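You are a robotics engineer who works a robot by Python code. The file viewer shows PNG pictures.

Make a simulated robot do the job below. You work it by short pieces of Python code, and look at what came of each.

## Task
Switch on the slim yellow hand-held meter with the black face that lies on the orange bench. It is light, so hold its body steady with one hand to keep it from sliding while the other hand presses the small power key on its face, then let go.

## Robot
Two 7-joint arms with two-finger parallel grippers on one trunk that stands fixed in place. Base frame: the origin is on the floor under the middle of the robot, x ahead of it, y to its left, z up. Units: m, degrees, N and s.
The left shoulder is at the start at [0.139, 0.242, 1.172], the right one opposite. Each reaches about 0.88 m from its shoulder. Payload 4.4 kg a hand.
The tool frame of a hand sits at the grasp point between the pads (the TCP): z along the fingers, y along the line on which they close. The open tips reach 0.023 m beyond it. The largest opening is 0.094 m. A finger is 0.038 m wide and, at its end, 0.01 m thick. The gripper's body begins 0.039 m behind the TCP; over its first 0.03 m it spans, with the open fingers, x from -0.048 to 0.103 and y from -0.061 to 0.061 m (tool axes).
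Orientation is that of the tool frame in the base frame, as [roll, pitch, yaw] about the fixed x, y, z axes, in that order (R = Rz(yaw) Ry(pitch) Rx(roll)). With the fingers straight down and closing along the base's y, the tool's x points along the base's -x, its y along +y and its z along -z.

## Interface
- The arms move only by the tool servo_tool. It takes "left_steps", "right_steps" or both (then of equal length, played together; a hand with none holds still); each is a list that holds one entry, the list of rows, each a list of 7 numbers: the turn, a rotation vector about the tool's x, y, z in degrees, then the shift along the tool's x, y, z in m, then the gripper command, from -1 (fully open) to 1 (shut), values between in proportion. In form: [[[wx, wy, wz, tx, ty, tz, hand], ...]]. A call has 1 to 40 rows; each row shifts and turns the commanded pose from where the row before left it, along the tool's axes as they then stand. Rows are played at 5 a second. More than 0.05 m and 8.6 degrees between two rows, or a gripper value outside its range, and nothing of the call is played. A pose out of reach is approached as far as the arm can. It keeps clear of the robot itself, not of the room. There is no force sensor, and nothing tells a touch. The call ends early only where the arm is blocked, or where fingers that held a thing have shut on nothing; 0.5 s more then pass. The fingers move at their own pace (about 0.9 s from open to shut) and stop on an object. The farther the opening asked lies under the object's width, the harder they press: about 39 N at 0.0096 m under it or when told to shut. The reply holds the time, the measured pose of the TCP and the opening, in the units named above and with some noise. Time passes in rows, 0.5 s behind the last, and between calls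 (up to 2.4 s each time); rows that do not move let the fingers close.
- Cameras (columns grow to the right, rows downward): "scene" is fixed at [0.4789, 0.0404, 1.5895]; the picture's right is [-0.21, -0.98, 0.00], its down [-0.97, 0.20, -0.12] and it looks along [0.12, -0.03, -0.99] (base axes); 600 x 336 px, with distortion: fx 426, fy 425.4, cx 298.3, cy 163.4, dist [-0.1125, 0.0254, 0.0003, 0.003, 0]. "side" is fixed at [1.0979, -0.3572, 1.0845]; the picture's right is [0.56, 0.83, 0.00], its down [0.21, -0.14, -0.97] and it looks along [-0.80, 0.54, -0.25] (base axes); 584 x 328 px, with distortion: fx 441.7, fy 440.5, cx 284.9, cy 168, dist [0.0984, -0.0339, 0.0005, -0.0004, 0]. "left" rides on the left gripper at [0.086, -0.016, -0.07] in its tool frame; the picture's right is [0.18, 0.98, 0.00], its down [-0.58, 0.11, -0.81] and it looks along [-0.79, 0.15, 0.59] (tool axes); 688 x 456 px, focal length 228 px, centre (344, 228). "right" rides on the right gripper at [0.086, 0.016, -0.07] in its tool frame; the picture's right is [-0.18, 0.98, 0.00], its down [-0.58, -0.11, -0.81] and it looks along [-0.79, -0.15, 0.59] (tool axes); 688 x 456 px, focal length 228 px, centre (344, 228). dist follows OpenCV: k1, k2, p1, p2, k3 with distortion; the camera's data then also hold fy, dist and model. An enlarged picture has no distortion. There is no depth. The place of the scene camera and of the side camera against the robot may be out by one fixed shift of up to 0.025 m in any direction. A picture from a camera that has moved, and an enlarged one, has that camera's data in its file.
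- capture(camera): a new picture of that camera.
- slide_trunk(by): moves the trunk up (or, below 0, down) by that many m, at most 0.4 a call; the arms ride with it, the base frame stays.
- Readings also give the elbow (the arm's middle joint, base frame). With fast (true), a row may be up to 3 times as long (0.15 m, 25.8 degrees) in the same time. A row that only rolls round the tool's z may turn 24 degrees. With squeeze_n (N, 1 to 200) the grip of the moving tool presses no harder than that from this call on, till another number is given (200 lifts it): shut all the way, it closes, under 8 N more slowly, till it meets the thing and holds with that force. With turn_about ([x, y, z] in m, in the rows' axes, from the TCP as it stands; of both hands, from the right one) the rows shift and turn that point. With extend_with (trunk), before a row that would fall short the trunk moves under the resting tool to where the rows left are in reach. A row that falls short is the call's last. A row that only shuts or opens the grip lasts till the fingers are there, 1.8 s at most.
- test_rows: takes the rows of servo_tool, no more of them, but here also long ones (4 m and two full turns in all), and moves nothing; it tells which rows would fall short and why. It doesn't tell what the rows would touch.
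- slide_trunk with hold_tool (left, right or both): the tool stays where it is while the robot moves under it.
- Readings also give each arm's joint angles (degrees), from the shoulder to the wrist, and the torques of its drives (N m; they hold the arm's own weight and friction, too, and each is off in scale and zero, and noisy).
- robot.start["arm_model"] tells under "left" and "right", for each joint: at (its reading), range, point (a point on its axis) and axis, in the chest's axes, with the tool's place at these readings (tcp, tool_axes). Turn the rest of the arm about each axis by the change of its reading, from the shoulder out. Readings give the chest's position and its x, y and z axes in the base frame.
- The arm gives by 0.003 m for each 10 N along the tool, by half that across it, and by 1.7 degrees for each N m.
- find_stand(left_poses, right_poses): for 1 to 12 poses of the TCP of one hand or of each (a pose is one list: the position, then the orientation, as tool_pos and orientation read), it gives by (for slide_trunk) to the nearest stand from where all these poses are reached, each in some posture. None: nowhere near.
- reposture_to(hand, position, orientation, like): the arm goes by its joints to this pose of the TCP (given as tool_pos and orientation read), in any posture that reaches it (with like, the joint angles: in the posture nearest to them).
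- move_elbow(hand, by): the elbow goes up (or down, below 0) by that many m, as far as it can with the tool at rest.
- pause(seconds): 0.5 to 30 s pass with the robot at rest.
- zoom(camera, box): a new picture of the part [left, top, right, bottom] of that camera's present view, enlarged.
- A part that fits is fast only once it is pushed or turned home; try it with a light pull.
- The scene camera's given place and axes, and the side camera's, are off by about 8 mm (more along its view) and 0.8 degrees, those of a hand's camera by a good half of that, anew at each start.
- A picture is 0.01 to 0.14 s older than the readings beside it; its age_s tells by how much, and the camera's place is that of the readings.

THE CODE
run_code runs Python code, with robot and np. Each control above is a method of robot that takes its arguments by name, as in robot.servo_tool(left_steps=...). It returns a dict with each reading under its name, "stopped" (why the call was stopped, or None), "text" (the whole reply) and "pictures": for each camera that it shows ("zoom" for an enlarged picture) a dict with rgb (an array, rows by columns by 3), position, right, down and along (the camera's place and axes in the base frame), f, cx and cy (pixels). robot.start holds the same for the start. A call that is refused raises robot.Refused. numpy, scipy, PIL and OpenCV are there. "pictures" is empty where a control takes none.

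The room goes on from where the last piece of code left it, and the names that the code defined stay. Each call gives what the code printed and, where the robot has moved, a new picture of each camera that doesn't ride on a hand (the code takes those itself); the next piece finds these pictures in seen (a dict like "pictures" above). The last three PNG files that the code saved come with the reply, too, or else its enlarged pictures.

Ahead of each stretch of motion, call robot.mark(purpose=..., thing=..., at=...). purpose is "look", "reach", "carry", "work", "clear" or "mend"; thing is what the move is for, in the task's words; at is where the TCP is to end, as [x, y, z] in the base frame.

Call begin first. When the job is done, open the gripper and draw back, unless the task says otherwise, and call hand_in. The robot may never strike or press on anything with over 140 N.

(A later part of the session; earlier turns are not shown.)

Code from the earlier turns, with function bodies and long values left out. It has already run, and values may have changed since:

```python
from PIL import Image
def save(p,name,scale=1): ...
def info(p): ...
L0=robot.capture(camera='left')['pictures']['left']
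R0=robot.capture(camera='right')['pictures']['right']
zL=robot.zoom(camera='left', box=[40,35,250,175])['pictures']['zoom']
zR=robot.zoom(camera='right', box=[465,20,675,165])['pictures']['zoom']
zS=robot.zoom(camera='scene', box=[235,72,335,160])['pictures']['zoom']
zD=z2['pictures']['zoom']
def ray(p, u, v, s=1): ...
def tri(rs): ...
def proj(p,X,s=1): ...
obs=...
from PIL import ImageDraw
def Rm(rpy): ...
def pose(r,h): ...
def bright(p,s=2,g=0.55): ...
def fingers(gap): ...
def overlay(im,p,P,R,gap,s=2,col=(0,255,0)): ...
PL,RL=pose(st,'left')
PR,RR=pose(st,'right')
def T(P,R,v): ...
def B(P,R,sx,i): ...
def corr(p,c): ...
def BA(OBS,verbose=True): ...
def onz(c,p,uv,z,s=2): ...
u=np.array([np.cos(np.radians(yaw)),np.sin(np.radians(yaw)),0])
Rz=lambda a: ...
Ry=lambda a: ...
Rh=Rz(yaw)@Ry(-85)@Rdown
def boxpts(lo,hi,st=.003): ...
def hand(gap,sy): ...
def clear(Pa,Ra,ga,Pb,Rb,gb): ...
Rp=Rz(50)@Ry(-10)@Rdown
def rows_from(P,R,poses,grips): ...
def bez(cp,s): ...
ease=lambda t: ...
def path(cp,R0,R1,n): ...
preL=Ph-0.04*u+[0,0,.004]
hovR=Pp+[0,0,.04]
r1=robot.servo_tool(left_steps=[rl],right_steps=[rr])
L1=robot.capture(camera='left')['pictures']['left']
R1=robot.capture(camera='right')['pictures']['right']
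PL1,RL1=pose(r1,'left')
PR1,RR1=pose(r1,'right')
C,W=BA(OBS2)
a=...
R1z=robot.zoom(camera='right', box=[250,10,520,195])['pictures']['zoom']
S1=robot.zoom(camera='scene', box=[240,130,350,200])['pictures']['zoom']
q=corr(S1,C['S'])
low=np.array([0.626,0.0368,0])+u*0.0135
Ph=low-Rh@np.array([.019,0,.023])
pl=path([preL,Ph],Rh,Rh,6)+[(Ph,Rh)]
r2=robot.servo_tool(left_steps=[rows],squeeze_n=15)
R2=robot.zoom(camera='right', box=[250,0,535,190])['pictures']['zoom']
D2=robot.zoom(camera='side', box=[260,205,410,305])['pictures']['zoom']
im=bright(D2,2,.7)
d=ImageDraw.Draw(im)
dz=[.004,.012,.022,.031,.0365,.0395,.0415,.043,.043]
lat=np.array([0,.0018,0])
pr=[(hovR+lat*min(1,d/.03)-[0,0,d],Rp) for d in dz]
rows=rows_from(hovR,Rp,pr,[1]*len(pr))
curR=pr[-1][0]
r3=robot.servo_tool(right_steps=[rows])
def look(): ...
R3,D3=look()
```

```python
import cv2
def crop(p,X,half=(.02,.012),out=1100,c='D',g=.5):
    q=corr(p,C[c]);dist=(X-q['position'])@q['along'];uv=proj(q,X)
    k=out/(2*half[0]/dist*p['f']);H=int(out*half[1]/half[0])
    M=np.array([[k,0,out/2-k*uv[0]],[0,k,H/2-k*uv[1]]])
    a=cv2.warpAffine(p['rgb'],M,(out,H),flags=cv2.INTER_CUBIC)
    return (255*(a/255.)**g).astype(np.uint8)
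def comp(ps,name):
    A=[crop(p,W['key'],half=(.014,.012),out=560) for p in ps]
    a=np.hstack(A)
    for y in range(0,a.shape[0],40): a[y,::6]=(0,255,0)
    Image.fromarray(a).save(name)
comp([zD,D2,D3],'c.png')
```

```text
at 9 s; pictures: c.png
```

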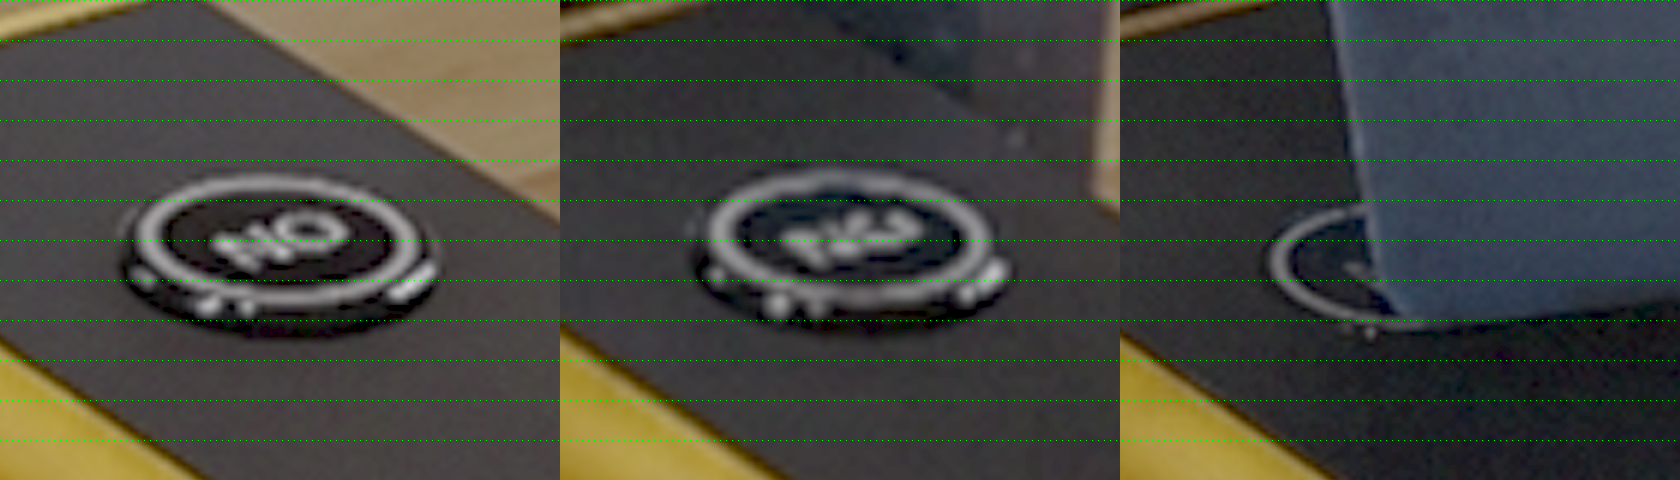

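```python
R3b,D3b=look()
print('change in face', np.abs(D3b['rgb'].astype(int)-D3['rgb'])[140:215,280:400].max(), np.percentile(np.abs(D3b['rgb'].astype(int)-D3['rgb'])[140:190,290:360],99))
if np.percentile(np.abs(D3b['rgb'].astype(int)-D3['rgb'])[140:190,290:360],99)<20:
    pr=[(curR-[0,0,d],Rp) for d in (.0008,.0015,.0015,.0015,.0015)]
    rows=rows_from(curR,Rp,pr,[1]*len(pr));curR=pr[-1][0]
    robot.mark(purpose='work',thing='small power key',at=[float(x) for x in curR])
    r4=robot.servo_tool(right_steps=[rows])
    print(curR);print(r4['text'])
    R4,D4=look();comp([D2,D3,D4],'c.png')
```

```text
change in face 5 3.0
[0.666  0.0465 0.8233]
time_s: 9.7
left_tool_pos: [0.6176, 0.0378, 0.8039]
left_orientation: [-178.3, 85.0, 178.0]
left_finger_gap: 0.0377
left_joint angles: [49.8, 31.6, -71.7, 99.5, -46.4, -72.9, 98.5]
left_joint torques: [11.2, 4.11, 5.21, 8.78, -0.57, -0.08, -0.03]
left_elbow: [0.3618, 0.3741, 0.8998]
right_tool_pos: [0.6648, 0.0469, 0.8254]
right_orientation: [-180.0, 9.8, -130.1]
right_finger_gap: 0.0
right_joint angles: [78.9, 25.2, -68.5, 77.9, -115.8, 75.5, -162.3]
right_joint torques: [23.12, 4.02, 7.14, 3.63, -0.1, -0.1, -0.11]
right_elbow: [0.4855, -0.2788, 1.0301]
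right joints allow a turn about the tool's z of: [360.0, -10.0]
trunk travel left (down, up): [-0.181, 0.207]
chest position: [0.0991, -0.0, 1.1729]
chest axes: [[0.9629, 0.0, -0.2698], [0.0, 1.0, 0.0], [0.2698, 0.0, 0.9629]]
at 10 s; pictures: scene, side, a.png, b.png, c.png
```

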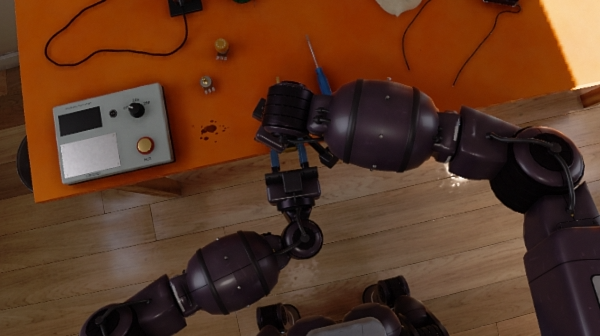

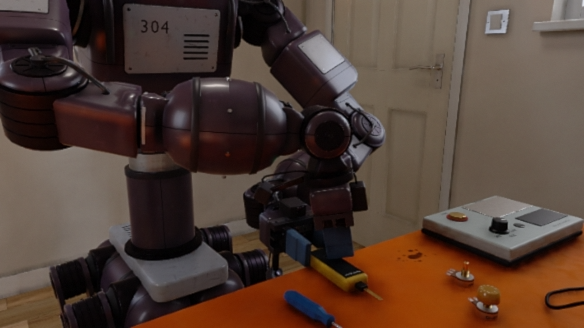

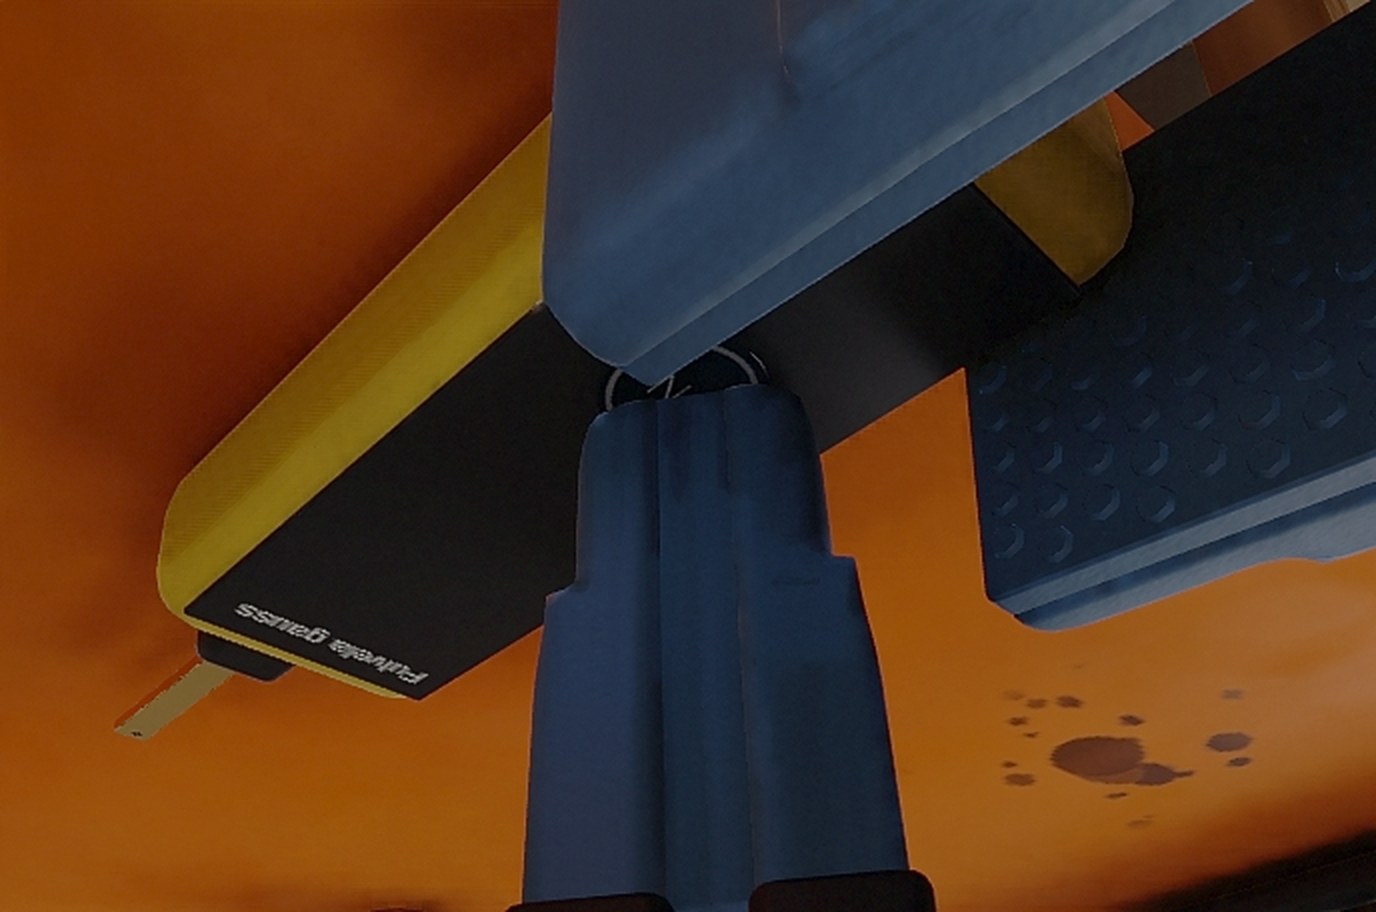

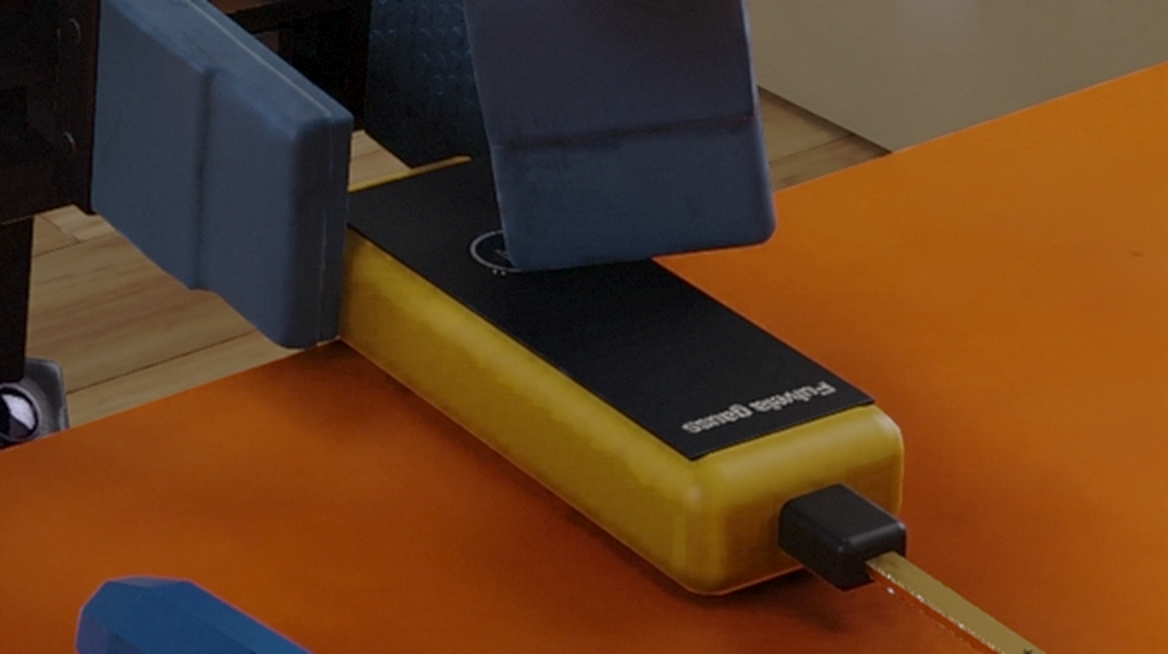

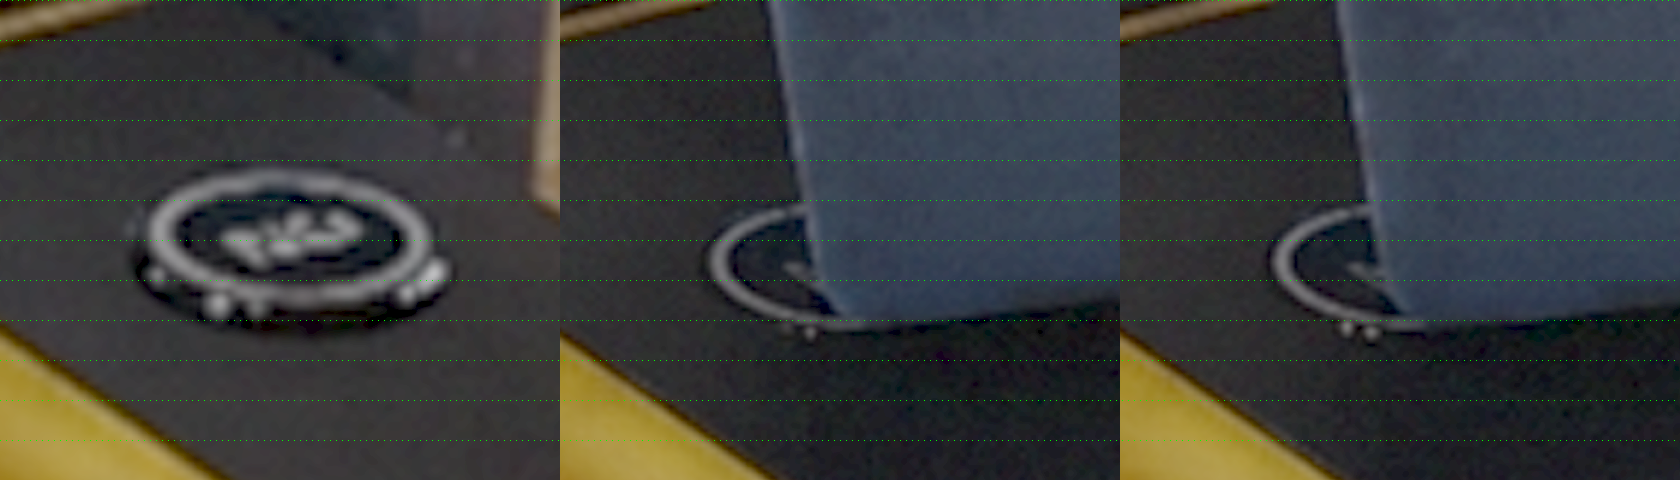

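```python
r5=robot.pause(seconds=1.5)
print(r5['time_s'],r5['right_tool_pos'],r5['right_joint torques'])
R5,D5=look()
```

```text
11.2 [0.6648, 0.0469, 0.8254] [23.22, 4.78, 7.96, 3.16, -0.2, -0.22, -0.06]
at 11 s; pictures: scene, side, a.png, b.png
```

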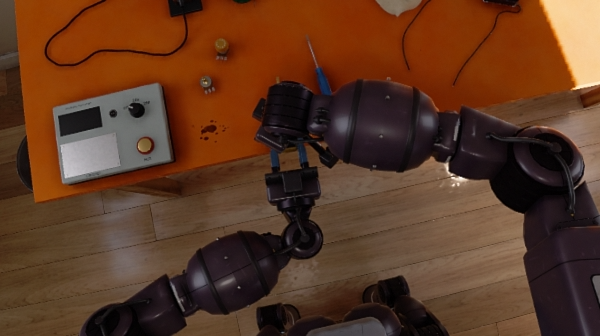

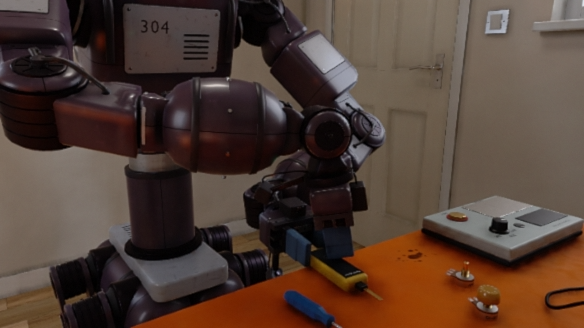

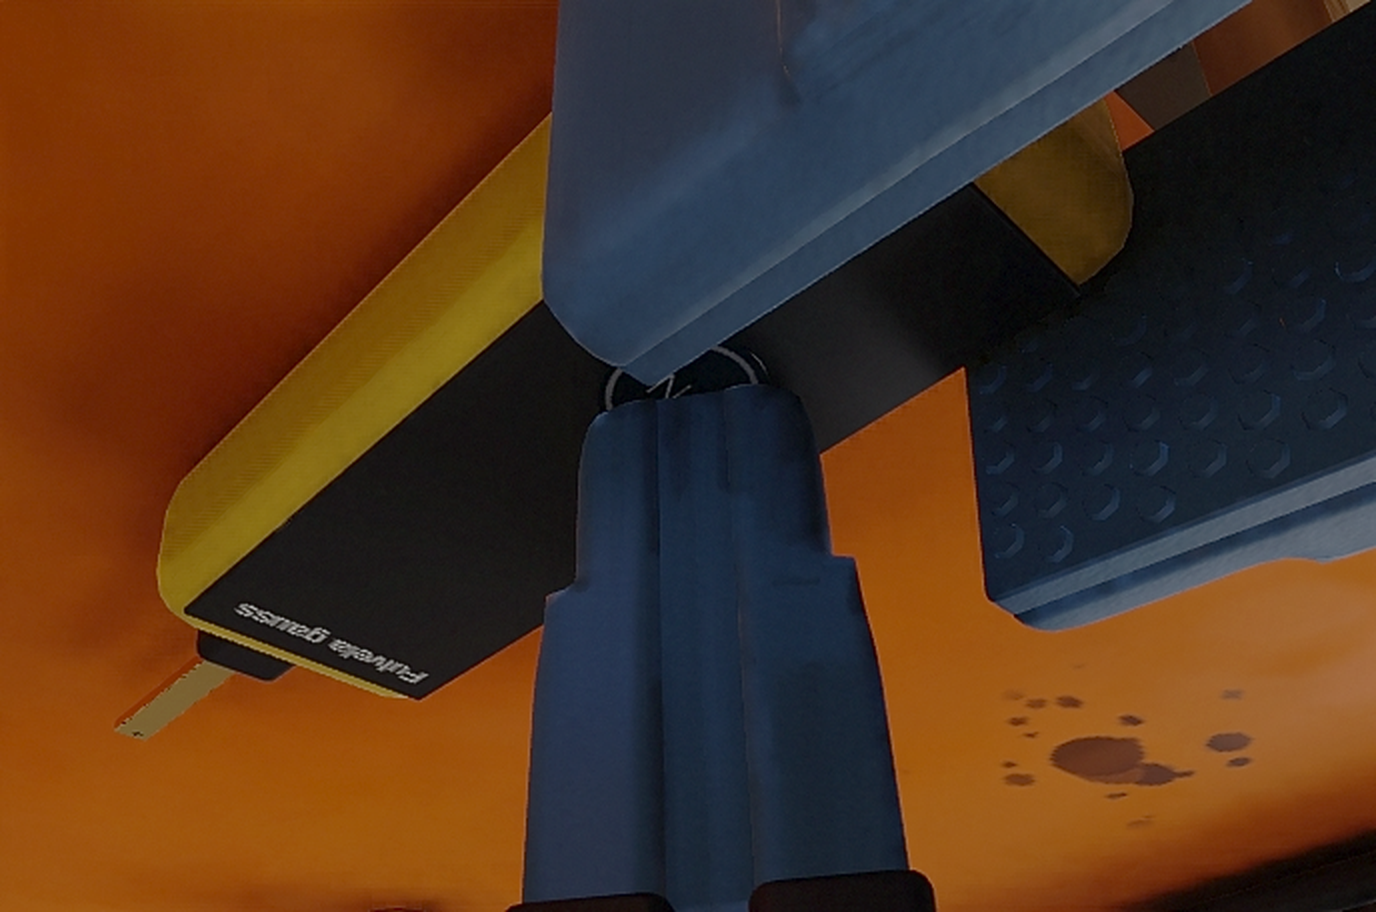

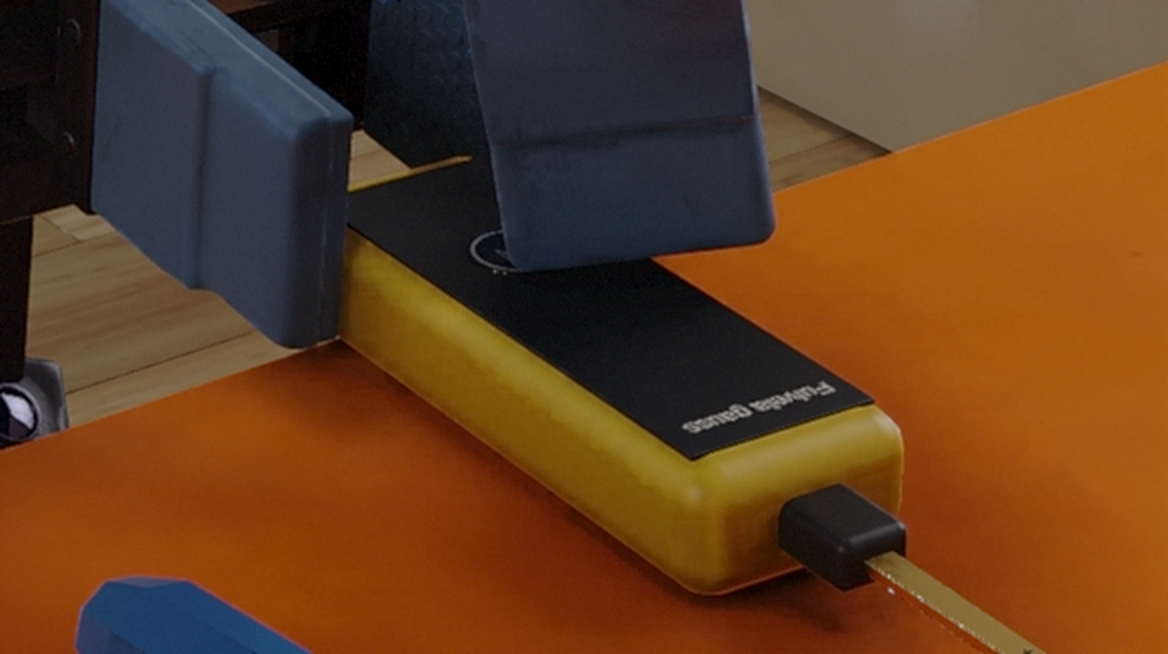

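```python
upR=curR+[0,0,.035]
pr=path([curR,upR],Rp,Rp,5)
rows=rows_from(curR,Rp,pr,[1]*len(pr));curR=upR
robot.mark(purpose='clear',thing='small power key',at=[float(x) for x in curR])
r6=robot.servo_tool(right_steps=[rows])
print(r6['text'])
R6,D6=look();comp([D2,D5,D6],'c.png')
```

```text
time_s: 12.7
left_tool_pos: [0.6177, 0.0377, 0.8041]
left_orientation: [-178.3, 84.9, 178.0]
left_finger_gap: 0.0377
left_joint angles: [49.8, 31.6, -71.7, 99.5, -46.4, -72.9, 98.5]
left_joint torques: [11.22, 3.72, 6.09, 8.42, -0.99, -0.19, 0.04]
left_elbow: [0.3593, 0.3703, 0.8962]
right_tool_pos: [0.6653, 0.046, 0.8584]
right_orientation: [179.9, 9.9, -130.1]
right_finger_gap: 0.0
right_joint angles: [80.3, 26.4, -66.4, 80.6, -114.8, 78.6, -161.5]
right_joint torques: [26.28, 4.0, 9.23, 4.64, -0.31, 0.06, -0.05]
right_elbow: [0.4883, -0.2865, 1.0405]
right joints allow a turn about the tool's z of: [360.0, -10.0]
trunk travel left (down, up): [-0.181, 0.207]
chest position: [0.0993, -0.0, 1.1732]
chest axes: [[0.9631, 0.0, -0.2692], [0.0, 1.0, 0.0], [0.2692, 0.0, 0.9631]]
at 13 s; pictures: scene, side, a.png, b.png, c.png
```

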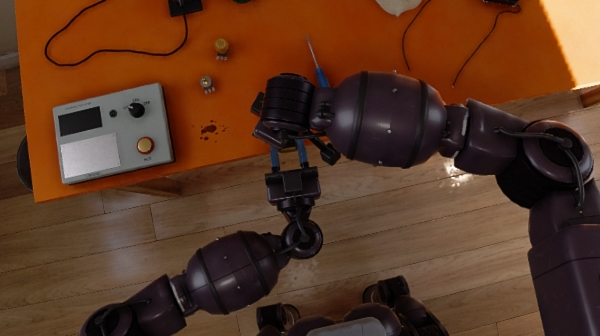

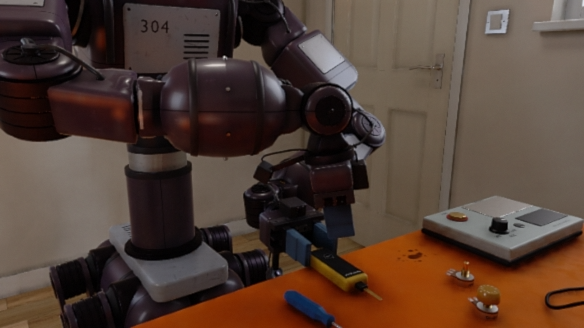

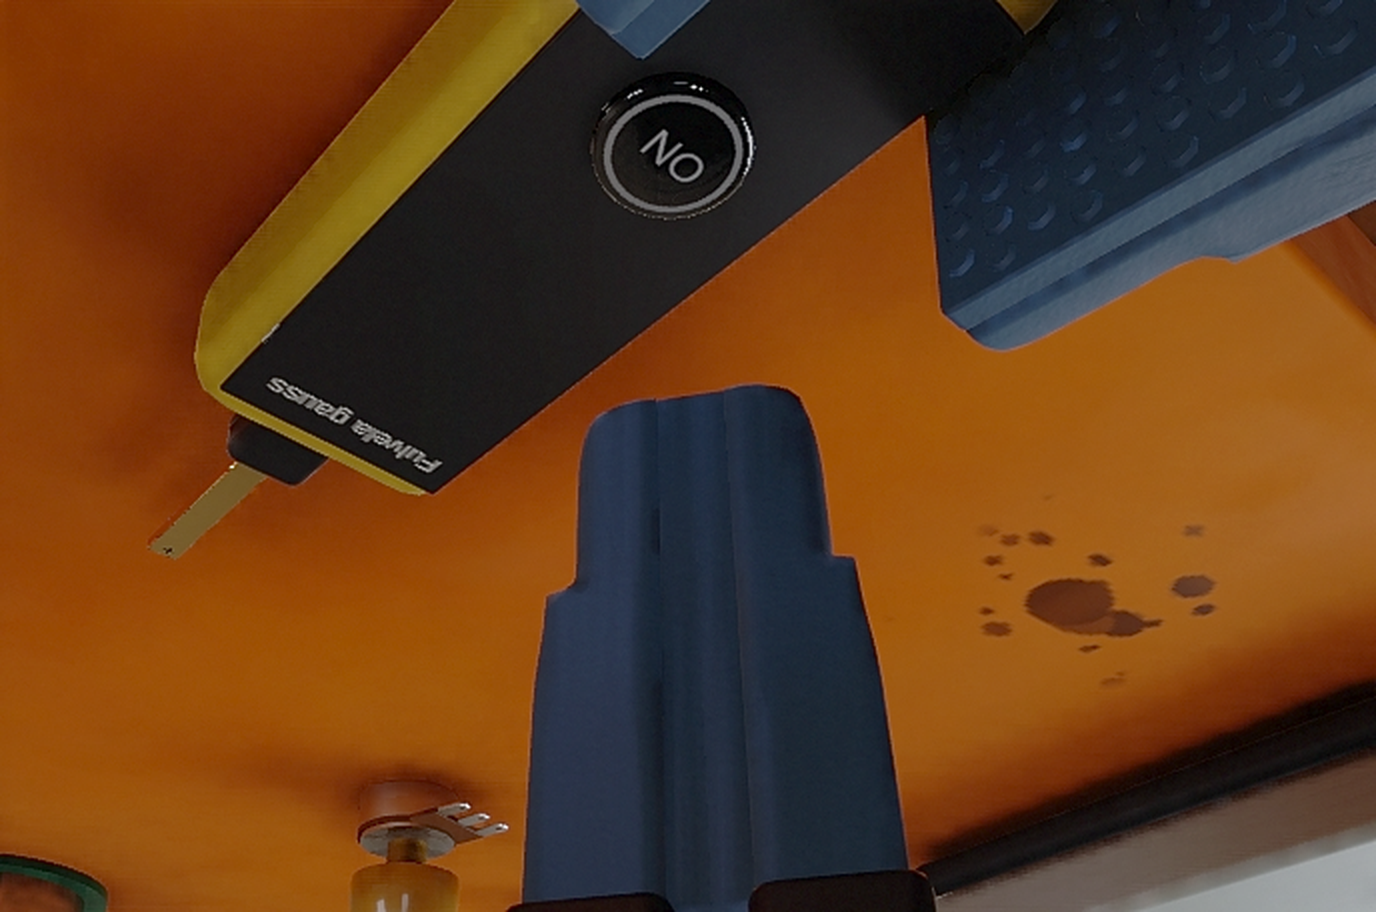

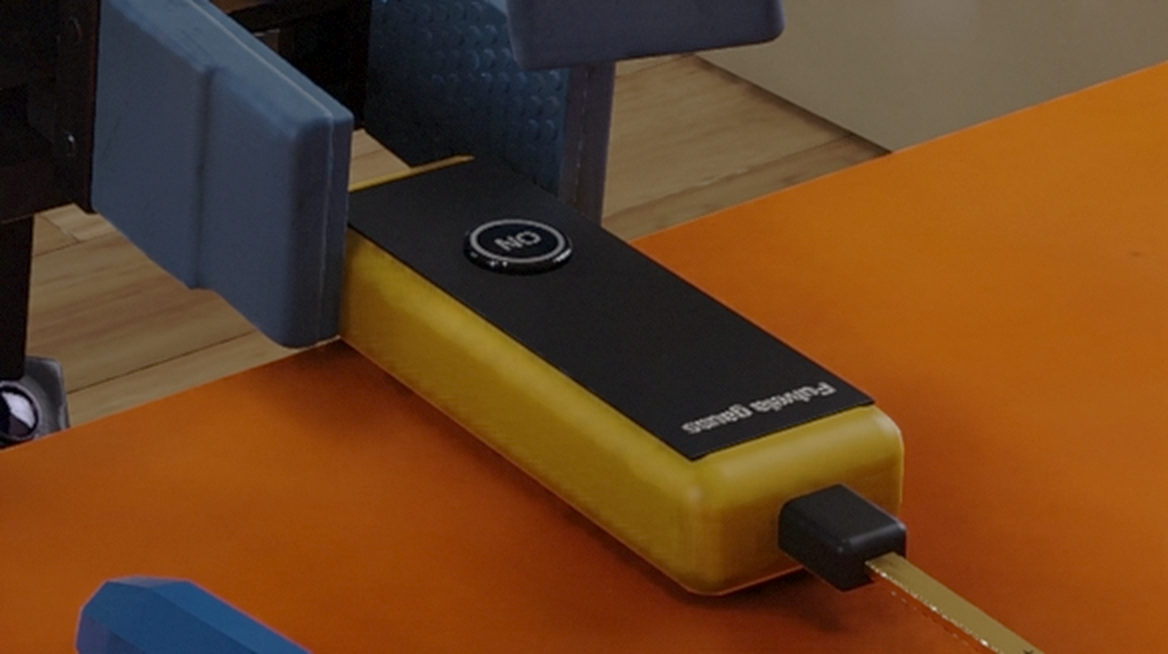

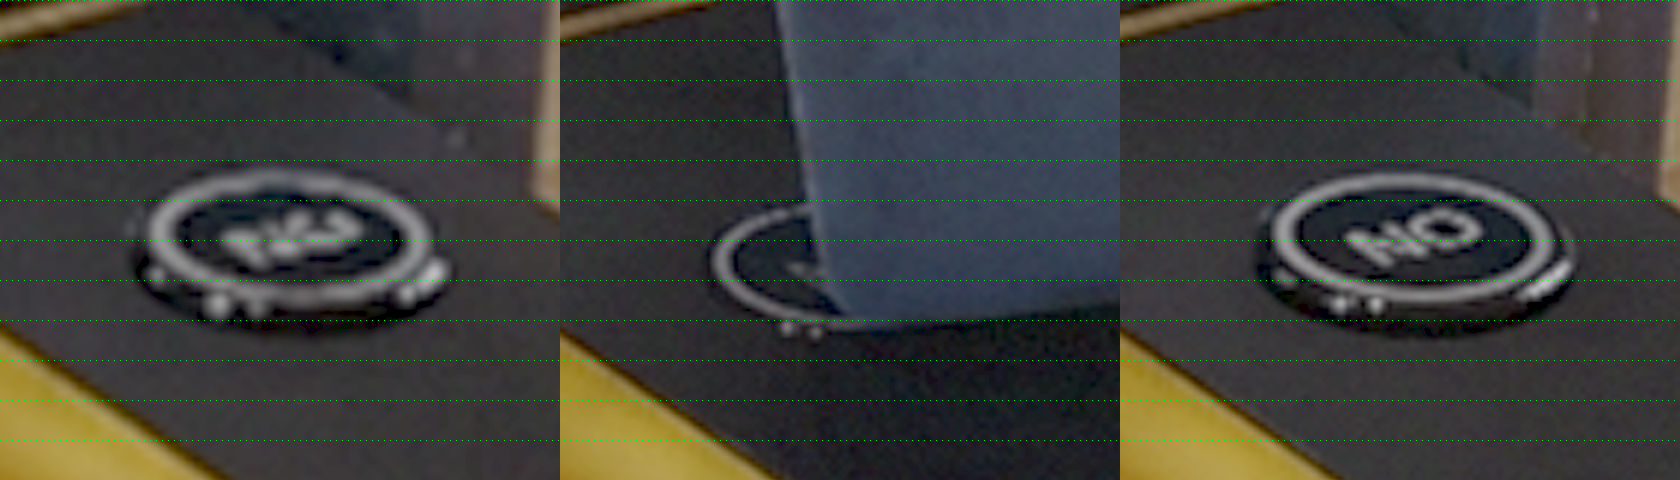

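```python
acc=[robot.zoom(camera='right', box=[255,75,435,195])['pictures']['zoom'] for _ in range(4)]
p=acc[0];a=np.mean([x['rgb'] for x in acc],0)
Image.fromarray(np.clip((a-5)*6,0,255).astype(np.uint8)).resize((1376,912),Image.LANCZOS).save('a.png')
acc2=[robot.zoom(camera='side', box=[295,240,375,292])['pictures']['zoom'] for _ in range(4)]
a2=np.mean([x['rgb'] for x in acc2],0)
Image.fromarray(np.clip((a2)*7,0,255).astype(np.uint8)).resize((1460,818),Image.LANCZOS).save('b.png')
A=[crop(x,W['key']+[0,0,.001],half=(.012,.007),out=1200,g=.4) for x in (D6,D5)]
c=np.vstack(A)
for y in range(0,c.shape[0],50): c[y,::8]=(0,255,0)
Image.fromarray(c).save('c.png')
```

```text
at 13 s; pictures: a.png, b.png, c.png
```

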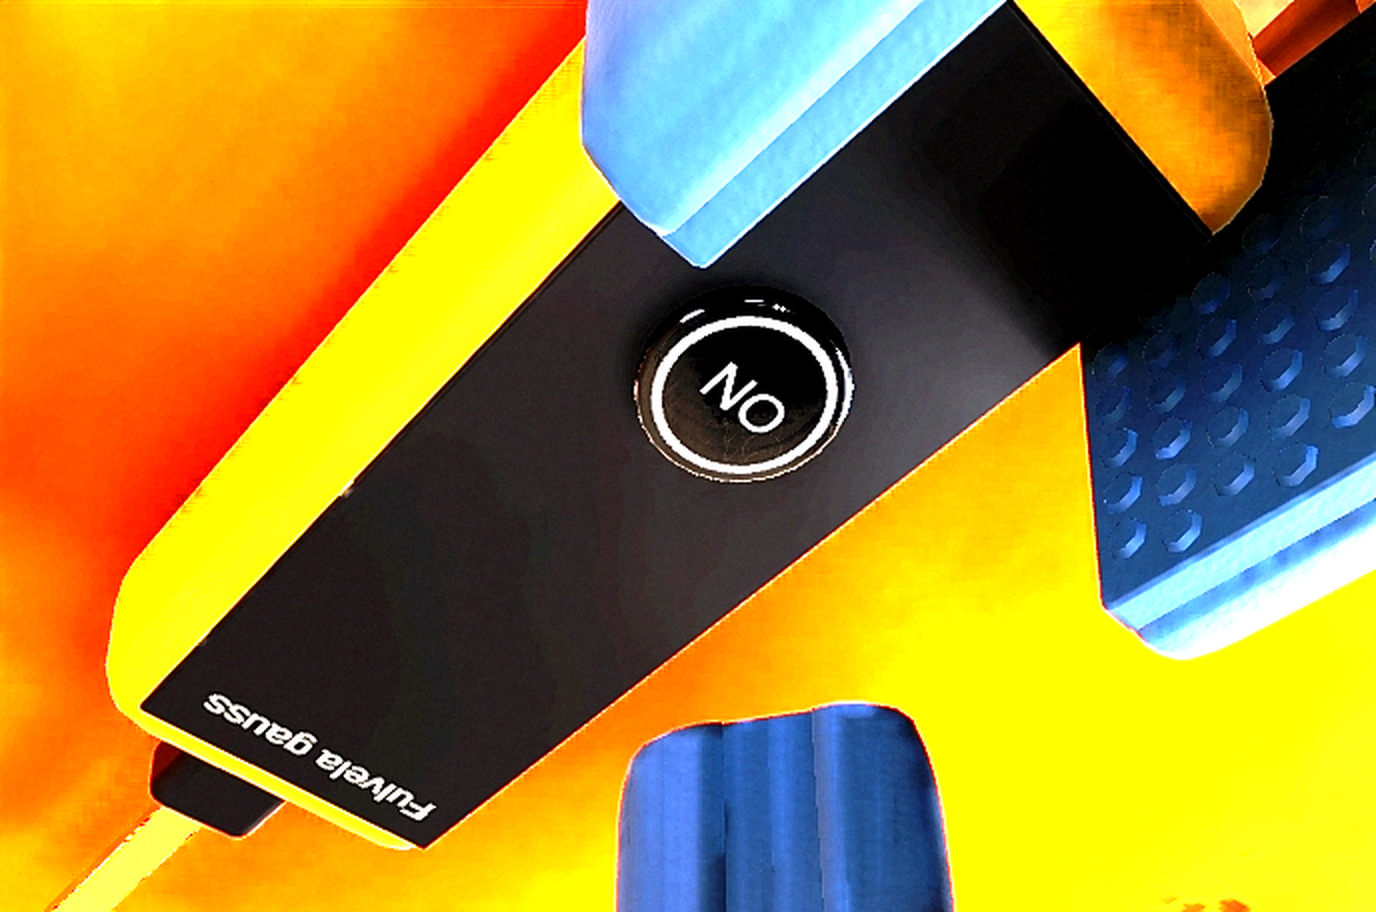

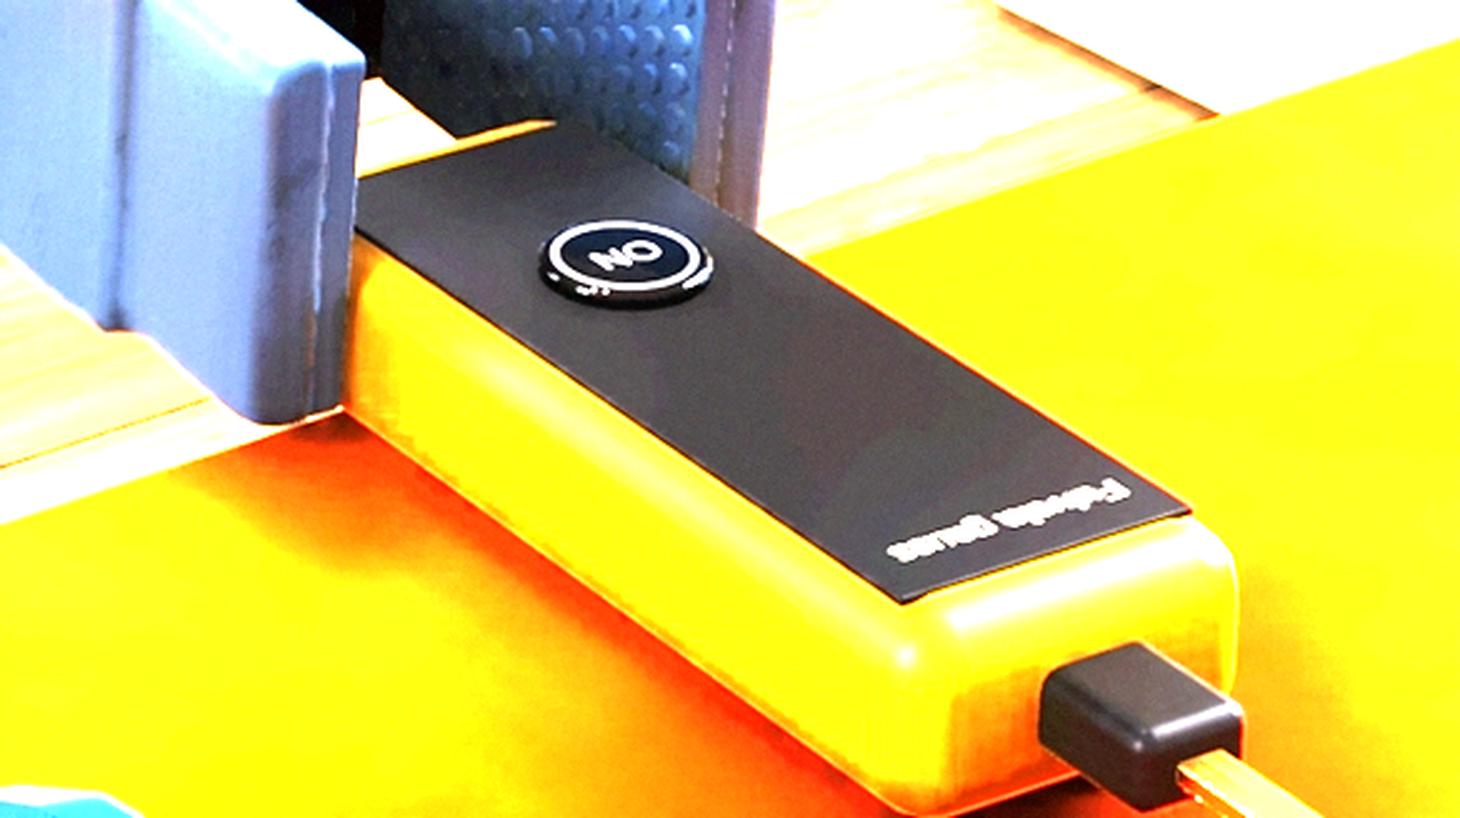

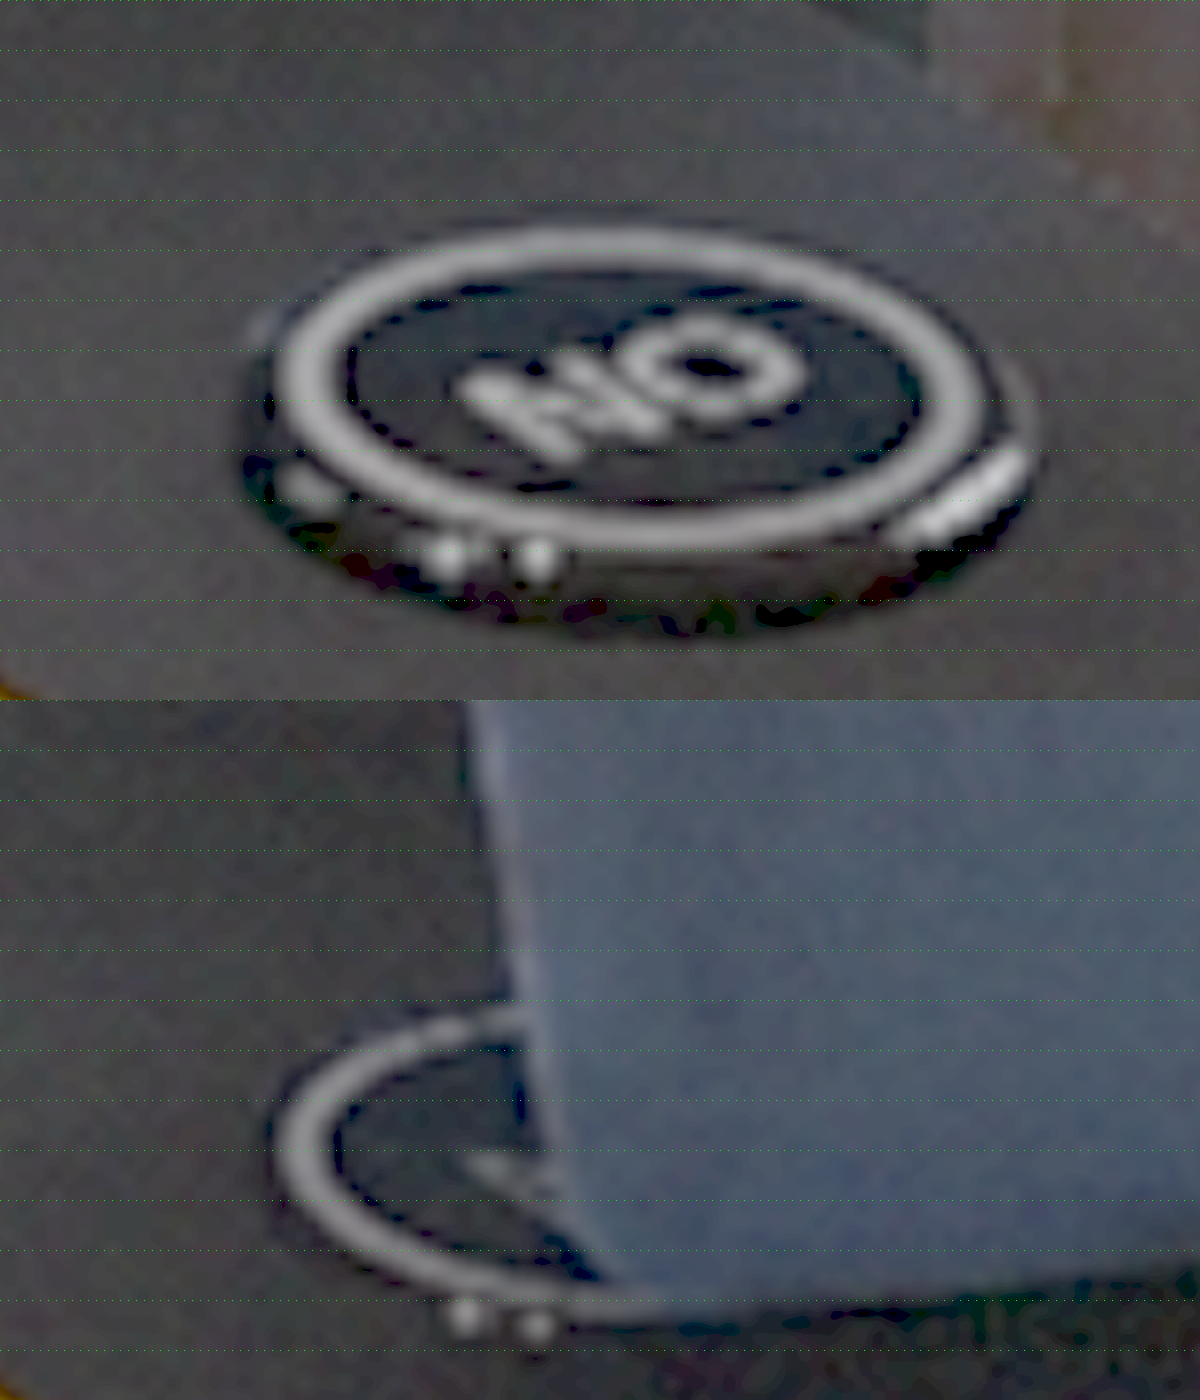

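```python
from scipy.ndimage import map_coordinates,gaussian_filter
from scipy.optimize import minimize
def projN(q,X):
    d=X-q['position'];z=d@q['along']
    return np.stack([d@q['right']/z*q['f']+q['cx'],d@q['down']/z*q['f']+q['cy']],-1)
def shift(pa,pb,box,mask=None):
    # shift of content from pa to pb inside box (2x px)
    A=gaussian_filter(pa['rgb'].astype(float).mean(2),.7);Bb=gaussian_filter(pb['rgb'].astype(float).mean(2),.7)
    x,y=np.meshgrid(np.arange(box[0],box[2])/2,np.arange(box[1],box[3])/2)
    b=map_coordinates(Bb,[y,x],order=3).ravel()
    def f(s): return -np.corrcoef(map_coordinates(A,[y-s[1],x-s[0]],order=3).ravel(),b)[0,1]
    s0=min([(f((0,k)),k) for k in range(-2,8)])[1]
    r=minimize(f,[0.1,s0+.1],method='Nelder-Mead',options=dict(xatol=.01,initial_simplex=np.array([[0,s0],[.5,s0],[0,s0+.5]])))
    return r.x,-r.fun
q=corr(D6,C['D']);ppm=projN(q,W['key']-[0,0,.001])-projN(q,W['key']);print('px per mm down',ppm)
for nm,P in (('light',D3),('firm',D4),('firm2',D5)):
    print(nm,'ring',shift(D6,P,(462,222,495,272)),'text',shift(D6,P,(670,370,880,465)),'near edge',shift(D6,P,(360,150,465,200)))
print('finger light->firm',shift(D3,D5,(720,190,790,255)))
# key height: ring fit in several views against the face's plane
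def ringfit(p,c):
    q=corr(p,C[c]);A=gaussian_filter(p['rgb'].astype(float).mean(2),1.0)
    t=np.linspace(0,2*np.pi,120,endpoint=False)
    def f(x):
        X=W['key']+np.c_[x[0]+x[2]*np.cos(t),x[1]+x[2]*np.sin(t),0*t]/1000
        uv=projN(q,X);return -np.mean(np.sqrt(map_coordinates(A,[uv[:,1],uv[:,0]],order=1)))
    best=min((minimize(f,[a,b,6.5],method='Nelder-Mead') for a in (-1,.1,1) for b in (-1,.1,1)),key=lambda r:r.fun)
    return W['key']+np.r_[best.x[:2],0]/1000,best.x[2]
for c,p,co in [('L',zL,{k:obs[k]['L'] for k in obs}),('R',zR,{k:obs[k]['R'] for k in obs}),('D',zD,{k:obs[k]['D'] for k in obs}),('S',zS,{k:obs[k]['S'] for k in obs}),
               ('R',R1z,dict(NR=(640,207),NL=(825,425),FL=(331,829),FR=(155,740)))]:
    K,rad=ringfit(p,c);o=corr(p,C[c])['position'];zf=.7994
    cs={k:onz(c,p,co[k],zf) for k in ('NL','NR','FL','FR')}
    n_=(cs['NL']+cs['NR'])/2;f_=(cs['FL']+cs['FR'])/2;uu=(f_-n_)/np.linalg.norm(f_-n_);vv=np.array([-uu[1],uu[0],0])
    d=(K-o)/-(K-o)[2];Kf=K+d*(K[2]-zf)
    print(c,'r',round(rad,2),'along,lat mm',(Kf-n_)@uu*1000,(Kf-n_)@vv*1000,'slope',d@uu,d@vv,'h',(Kf-n_)@vv/(d@vv)*1000)
```

```text
px per mm down [-0.0807  3.111 ]
light ring (array([-0.7589,  4.8373]), np.float64(0.9546873390261483)) text (array([-0.8095, -0.0823]), np.float64(0.9983983362225631)) near edge (array([-0.7398,  0.206 ]), np.float64(0.9989607779152659))
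firm ring (array([-0.1613,  4.9008]), np.float64(0.9655599884142148)) text (array([-0.0134, -0.166 ]), np.float64(0.9978059188968168)) near edge (array([-0.3272,  0.303 ]), np.float64(0.9984760058543592))
firm2 ring (array([-0.2169,  4.8308]), np.float64(0.9600387263019823)) text (array([-0.0556, -0.2042]), np.float64(0.9974486432049803)) near edge (array([-0.4073,  0.2206]), np.float64(0.9986455028033143))
finger light->firm (array([1.208 , 0.5458]), np.float64(0.9968190218633556))
L r 6.45 along,lat mm 31.120303536832154 -1.6411228181169162 slope 0.6307970444114634 -0.7169328730825671 h 2.289088532181049
R r 6.48 along,lat mm 30.892674285402908 1.9743080405744748 slope 0.47946882233541305 0.8796942611310754 h 2.244311606666604
D r 6.49 along,lat mm 26.834996232108487 2.451313415316485 slope -1.647578938534428 1.2321131458097274 h 1.9895197317333353
S r 6.46 along,lat mm 30.33482084656832 0.052255369848335585 slope 0.20718926941926966 0.00033090820547768086 h 157.915001753742
R r 6.5 along,lat mm 30.976546151637447 0.9355204302021146 slope 0.5025562281692468 0.5780083305722636 h 1.618524129705695
at 13 s; pictures: none, as the robot has not moved
```

```python
endL=Ph-0.09*u+[0,0.01,.04];endR=curR+[-.01,-.125,.085]
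n=9
pl=[(Ph,Rh)]+path([Ph,Ph-0.06*u+[0,0,.005],endL],Rh,Rh,n)
pr=[(curR,Rp)]+path([curR,curR+[0,-.02,.07],endR],Rp,Rp,n)
rl=rows_from(Ph,Rh,pl,[-.5]+[-1]*n)
rr=rows_from(curR,Rp,pr,[1,1,1,.6,.2,-.2,-.6,-1,-1,-1])
t=robot.test_rows(left_steps=[rl],right_steps=[rr])['text'];print(t)
if 'every row' in t:
    robot.mark(purpose='clear',thing='slim yellow hand-held meter',at=[float(x) for x in endL])
    r7=robot.servo_tool(left_steps=[rl],right_steps=[rr]);print(r7['text'])
    Sf=robot.zoom(camera='scene', box=[235,72,335,160])['pictures']['zoom']
    Df=robot.zoom(camera='side', box=[290,235,400,310])['pictures']['zoom']
    save(Sf,'a.png',2);save(Df,'b.png',2)
```

```text
every row is in reach
time_s: 15.6
left_tool_pos: [0.5275, 0.0526, 0.8437]
left_orientation: [-178.4, 85.0, 177.9]
left_finger_gap: 0.0936
left_joint angles: [44.3, 36.1, -73.8, 117.7, -49.5, -82.8, 90.8]
left_joint torques: [9.19, 4.3, 5.66, 8.78, -0.81, -0.15, -0.04]
left_elbow: [0.326, 0.4027, 0.8941]
right_tool_pos: [0.6546, -0.0801, 0.9441]
right_orientation: [179.7, 10.1, -130.1]
right_finger_gap: 0.094
right_joint angles: [78.9, 46.2, -59.5, 98.8, -106.5, 84.4, -163.8]
right_joint torques: [25.56, 8.09, 10.31, 3.33, -0.08, 0.1, -0.03]
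right_elbow: [0.4681, -0.4048, 1.0881]
left joints allow a turn about the tool's z of: [340.0, -130.0]
right joints allow a turn about the tool's z of: [350.0, -10.0]
trunk travel left (down, up): [-0.181, 0.207]
chest position: [0.0993, -0.0001, 1.1731]
chest axes: [[0.963, 0.0, -0.2694], [0.0, 1.0, 0.0001], [0.2694, -0.0001, 0.963]]
at 16 s; pictures: scene, side, a.png, b.png
```

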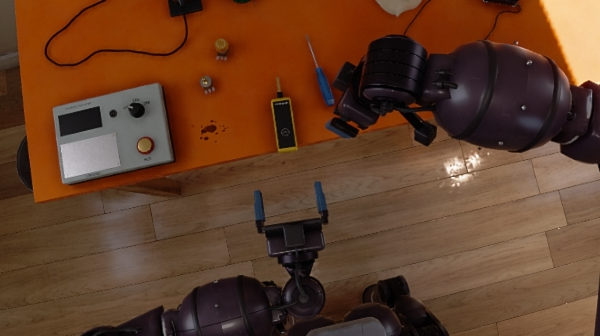

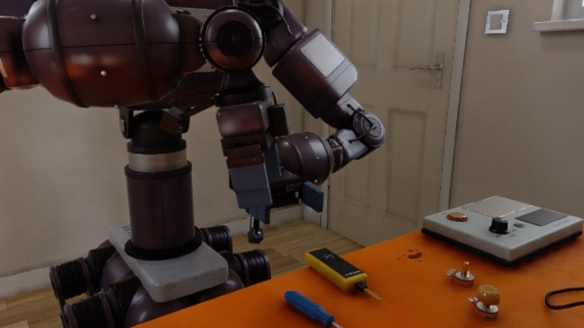

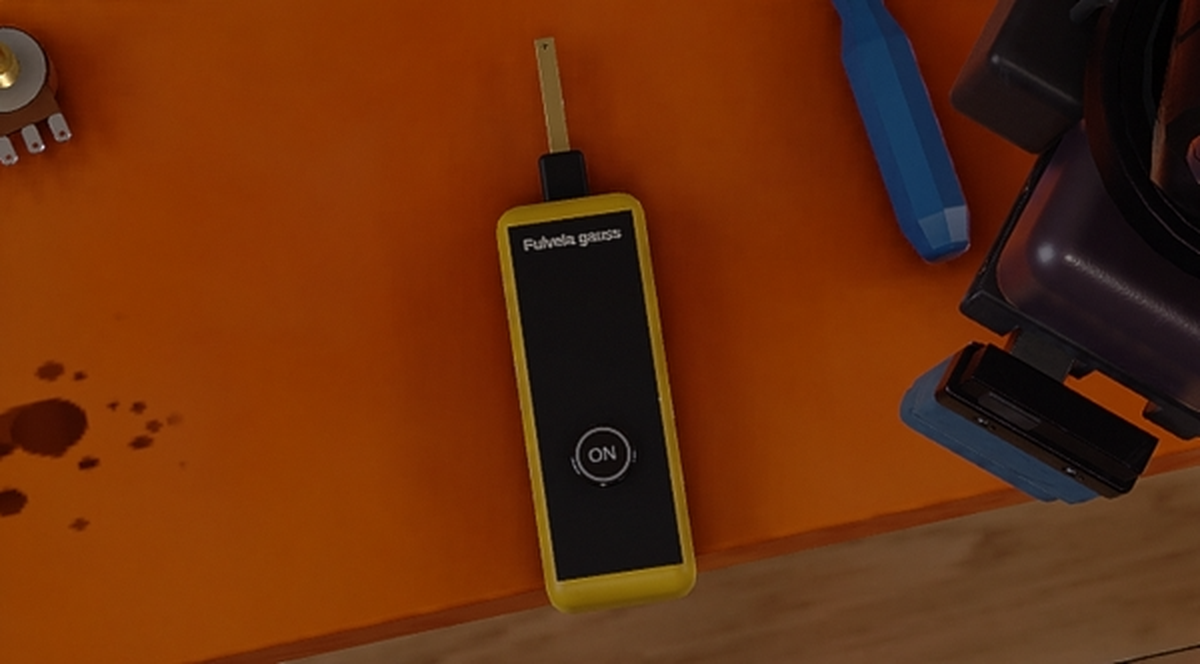

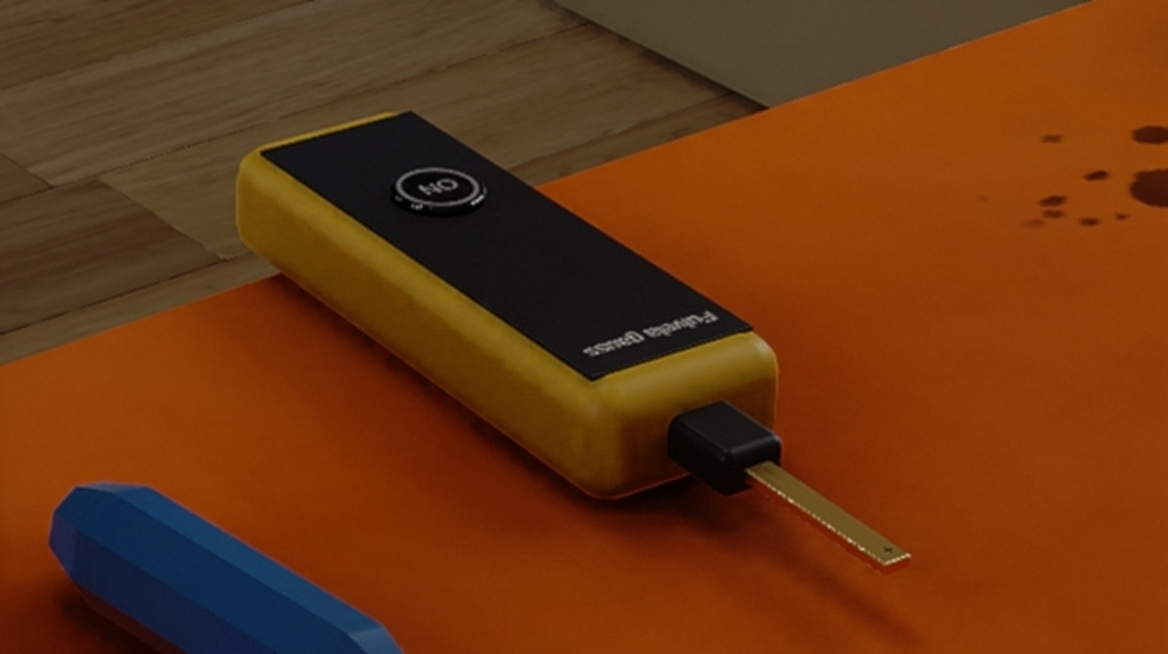

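Request:
hand_in()

```text
Handed in.
```

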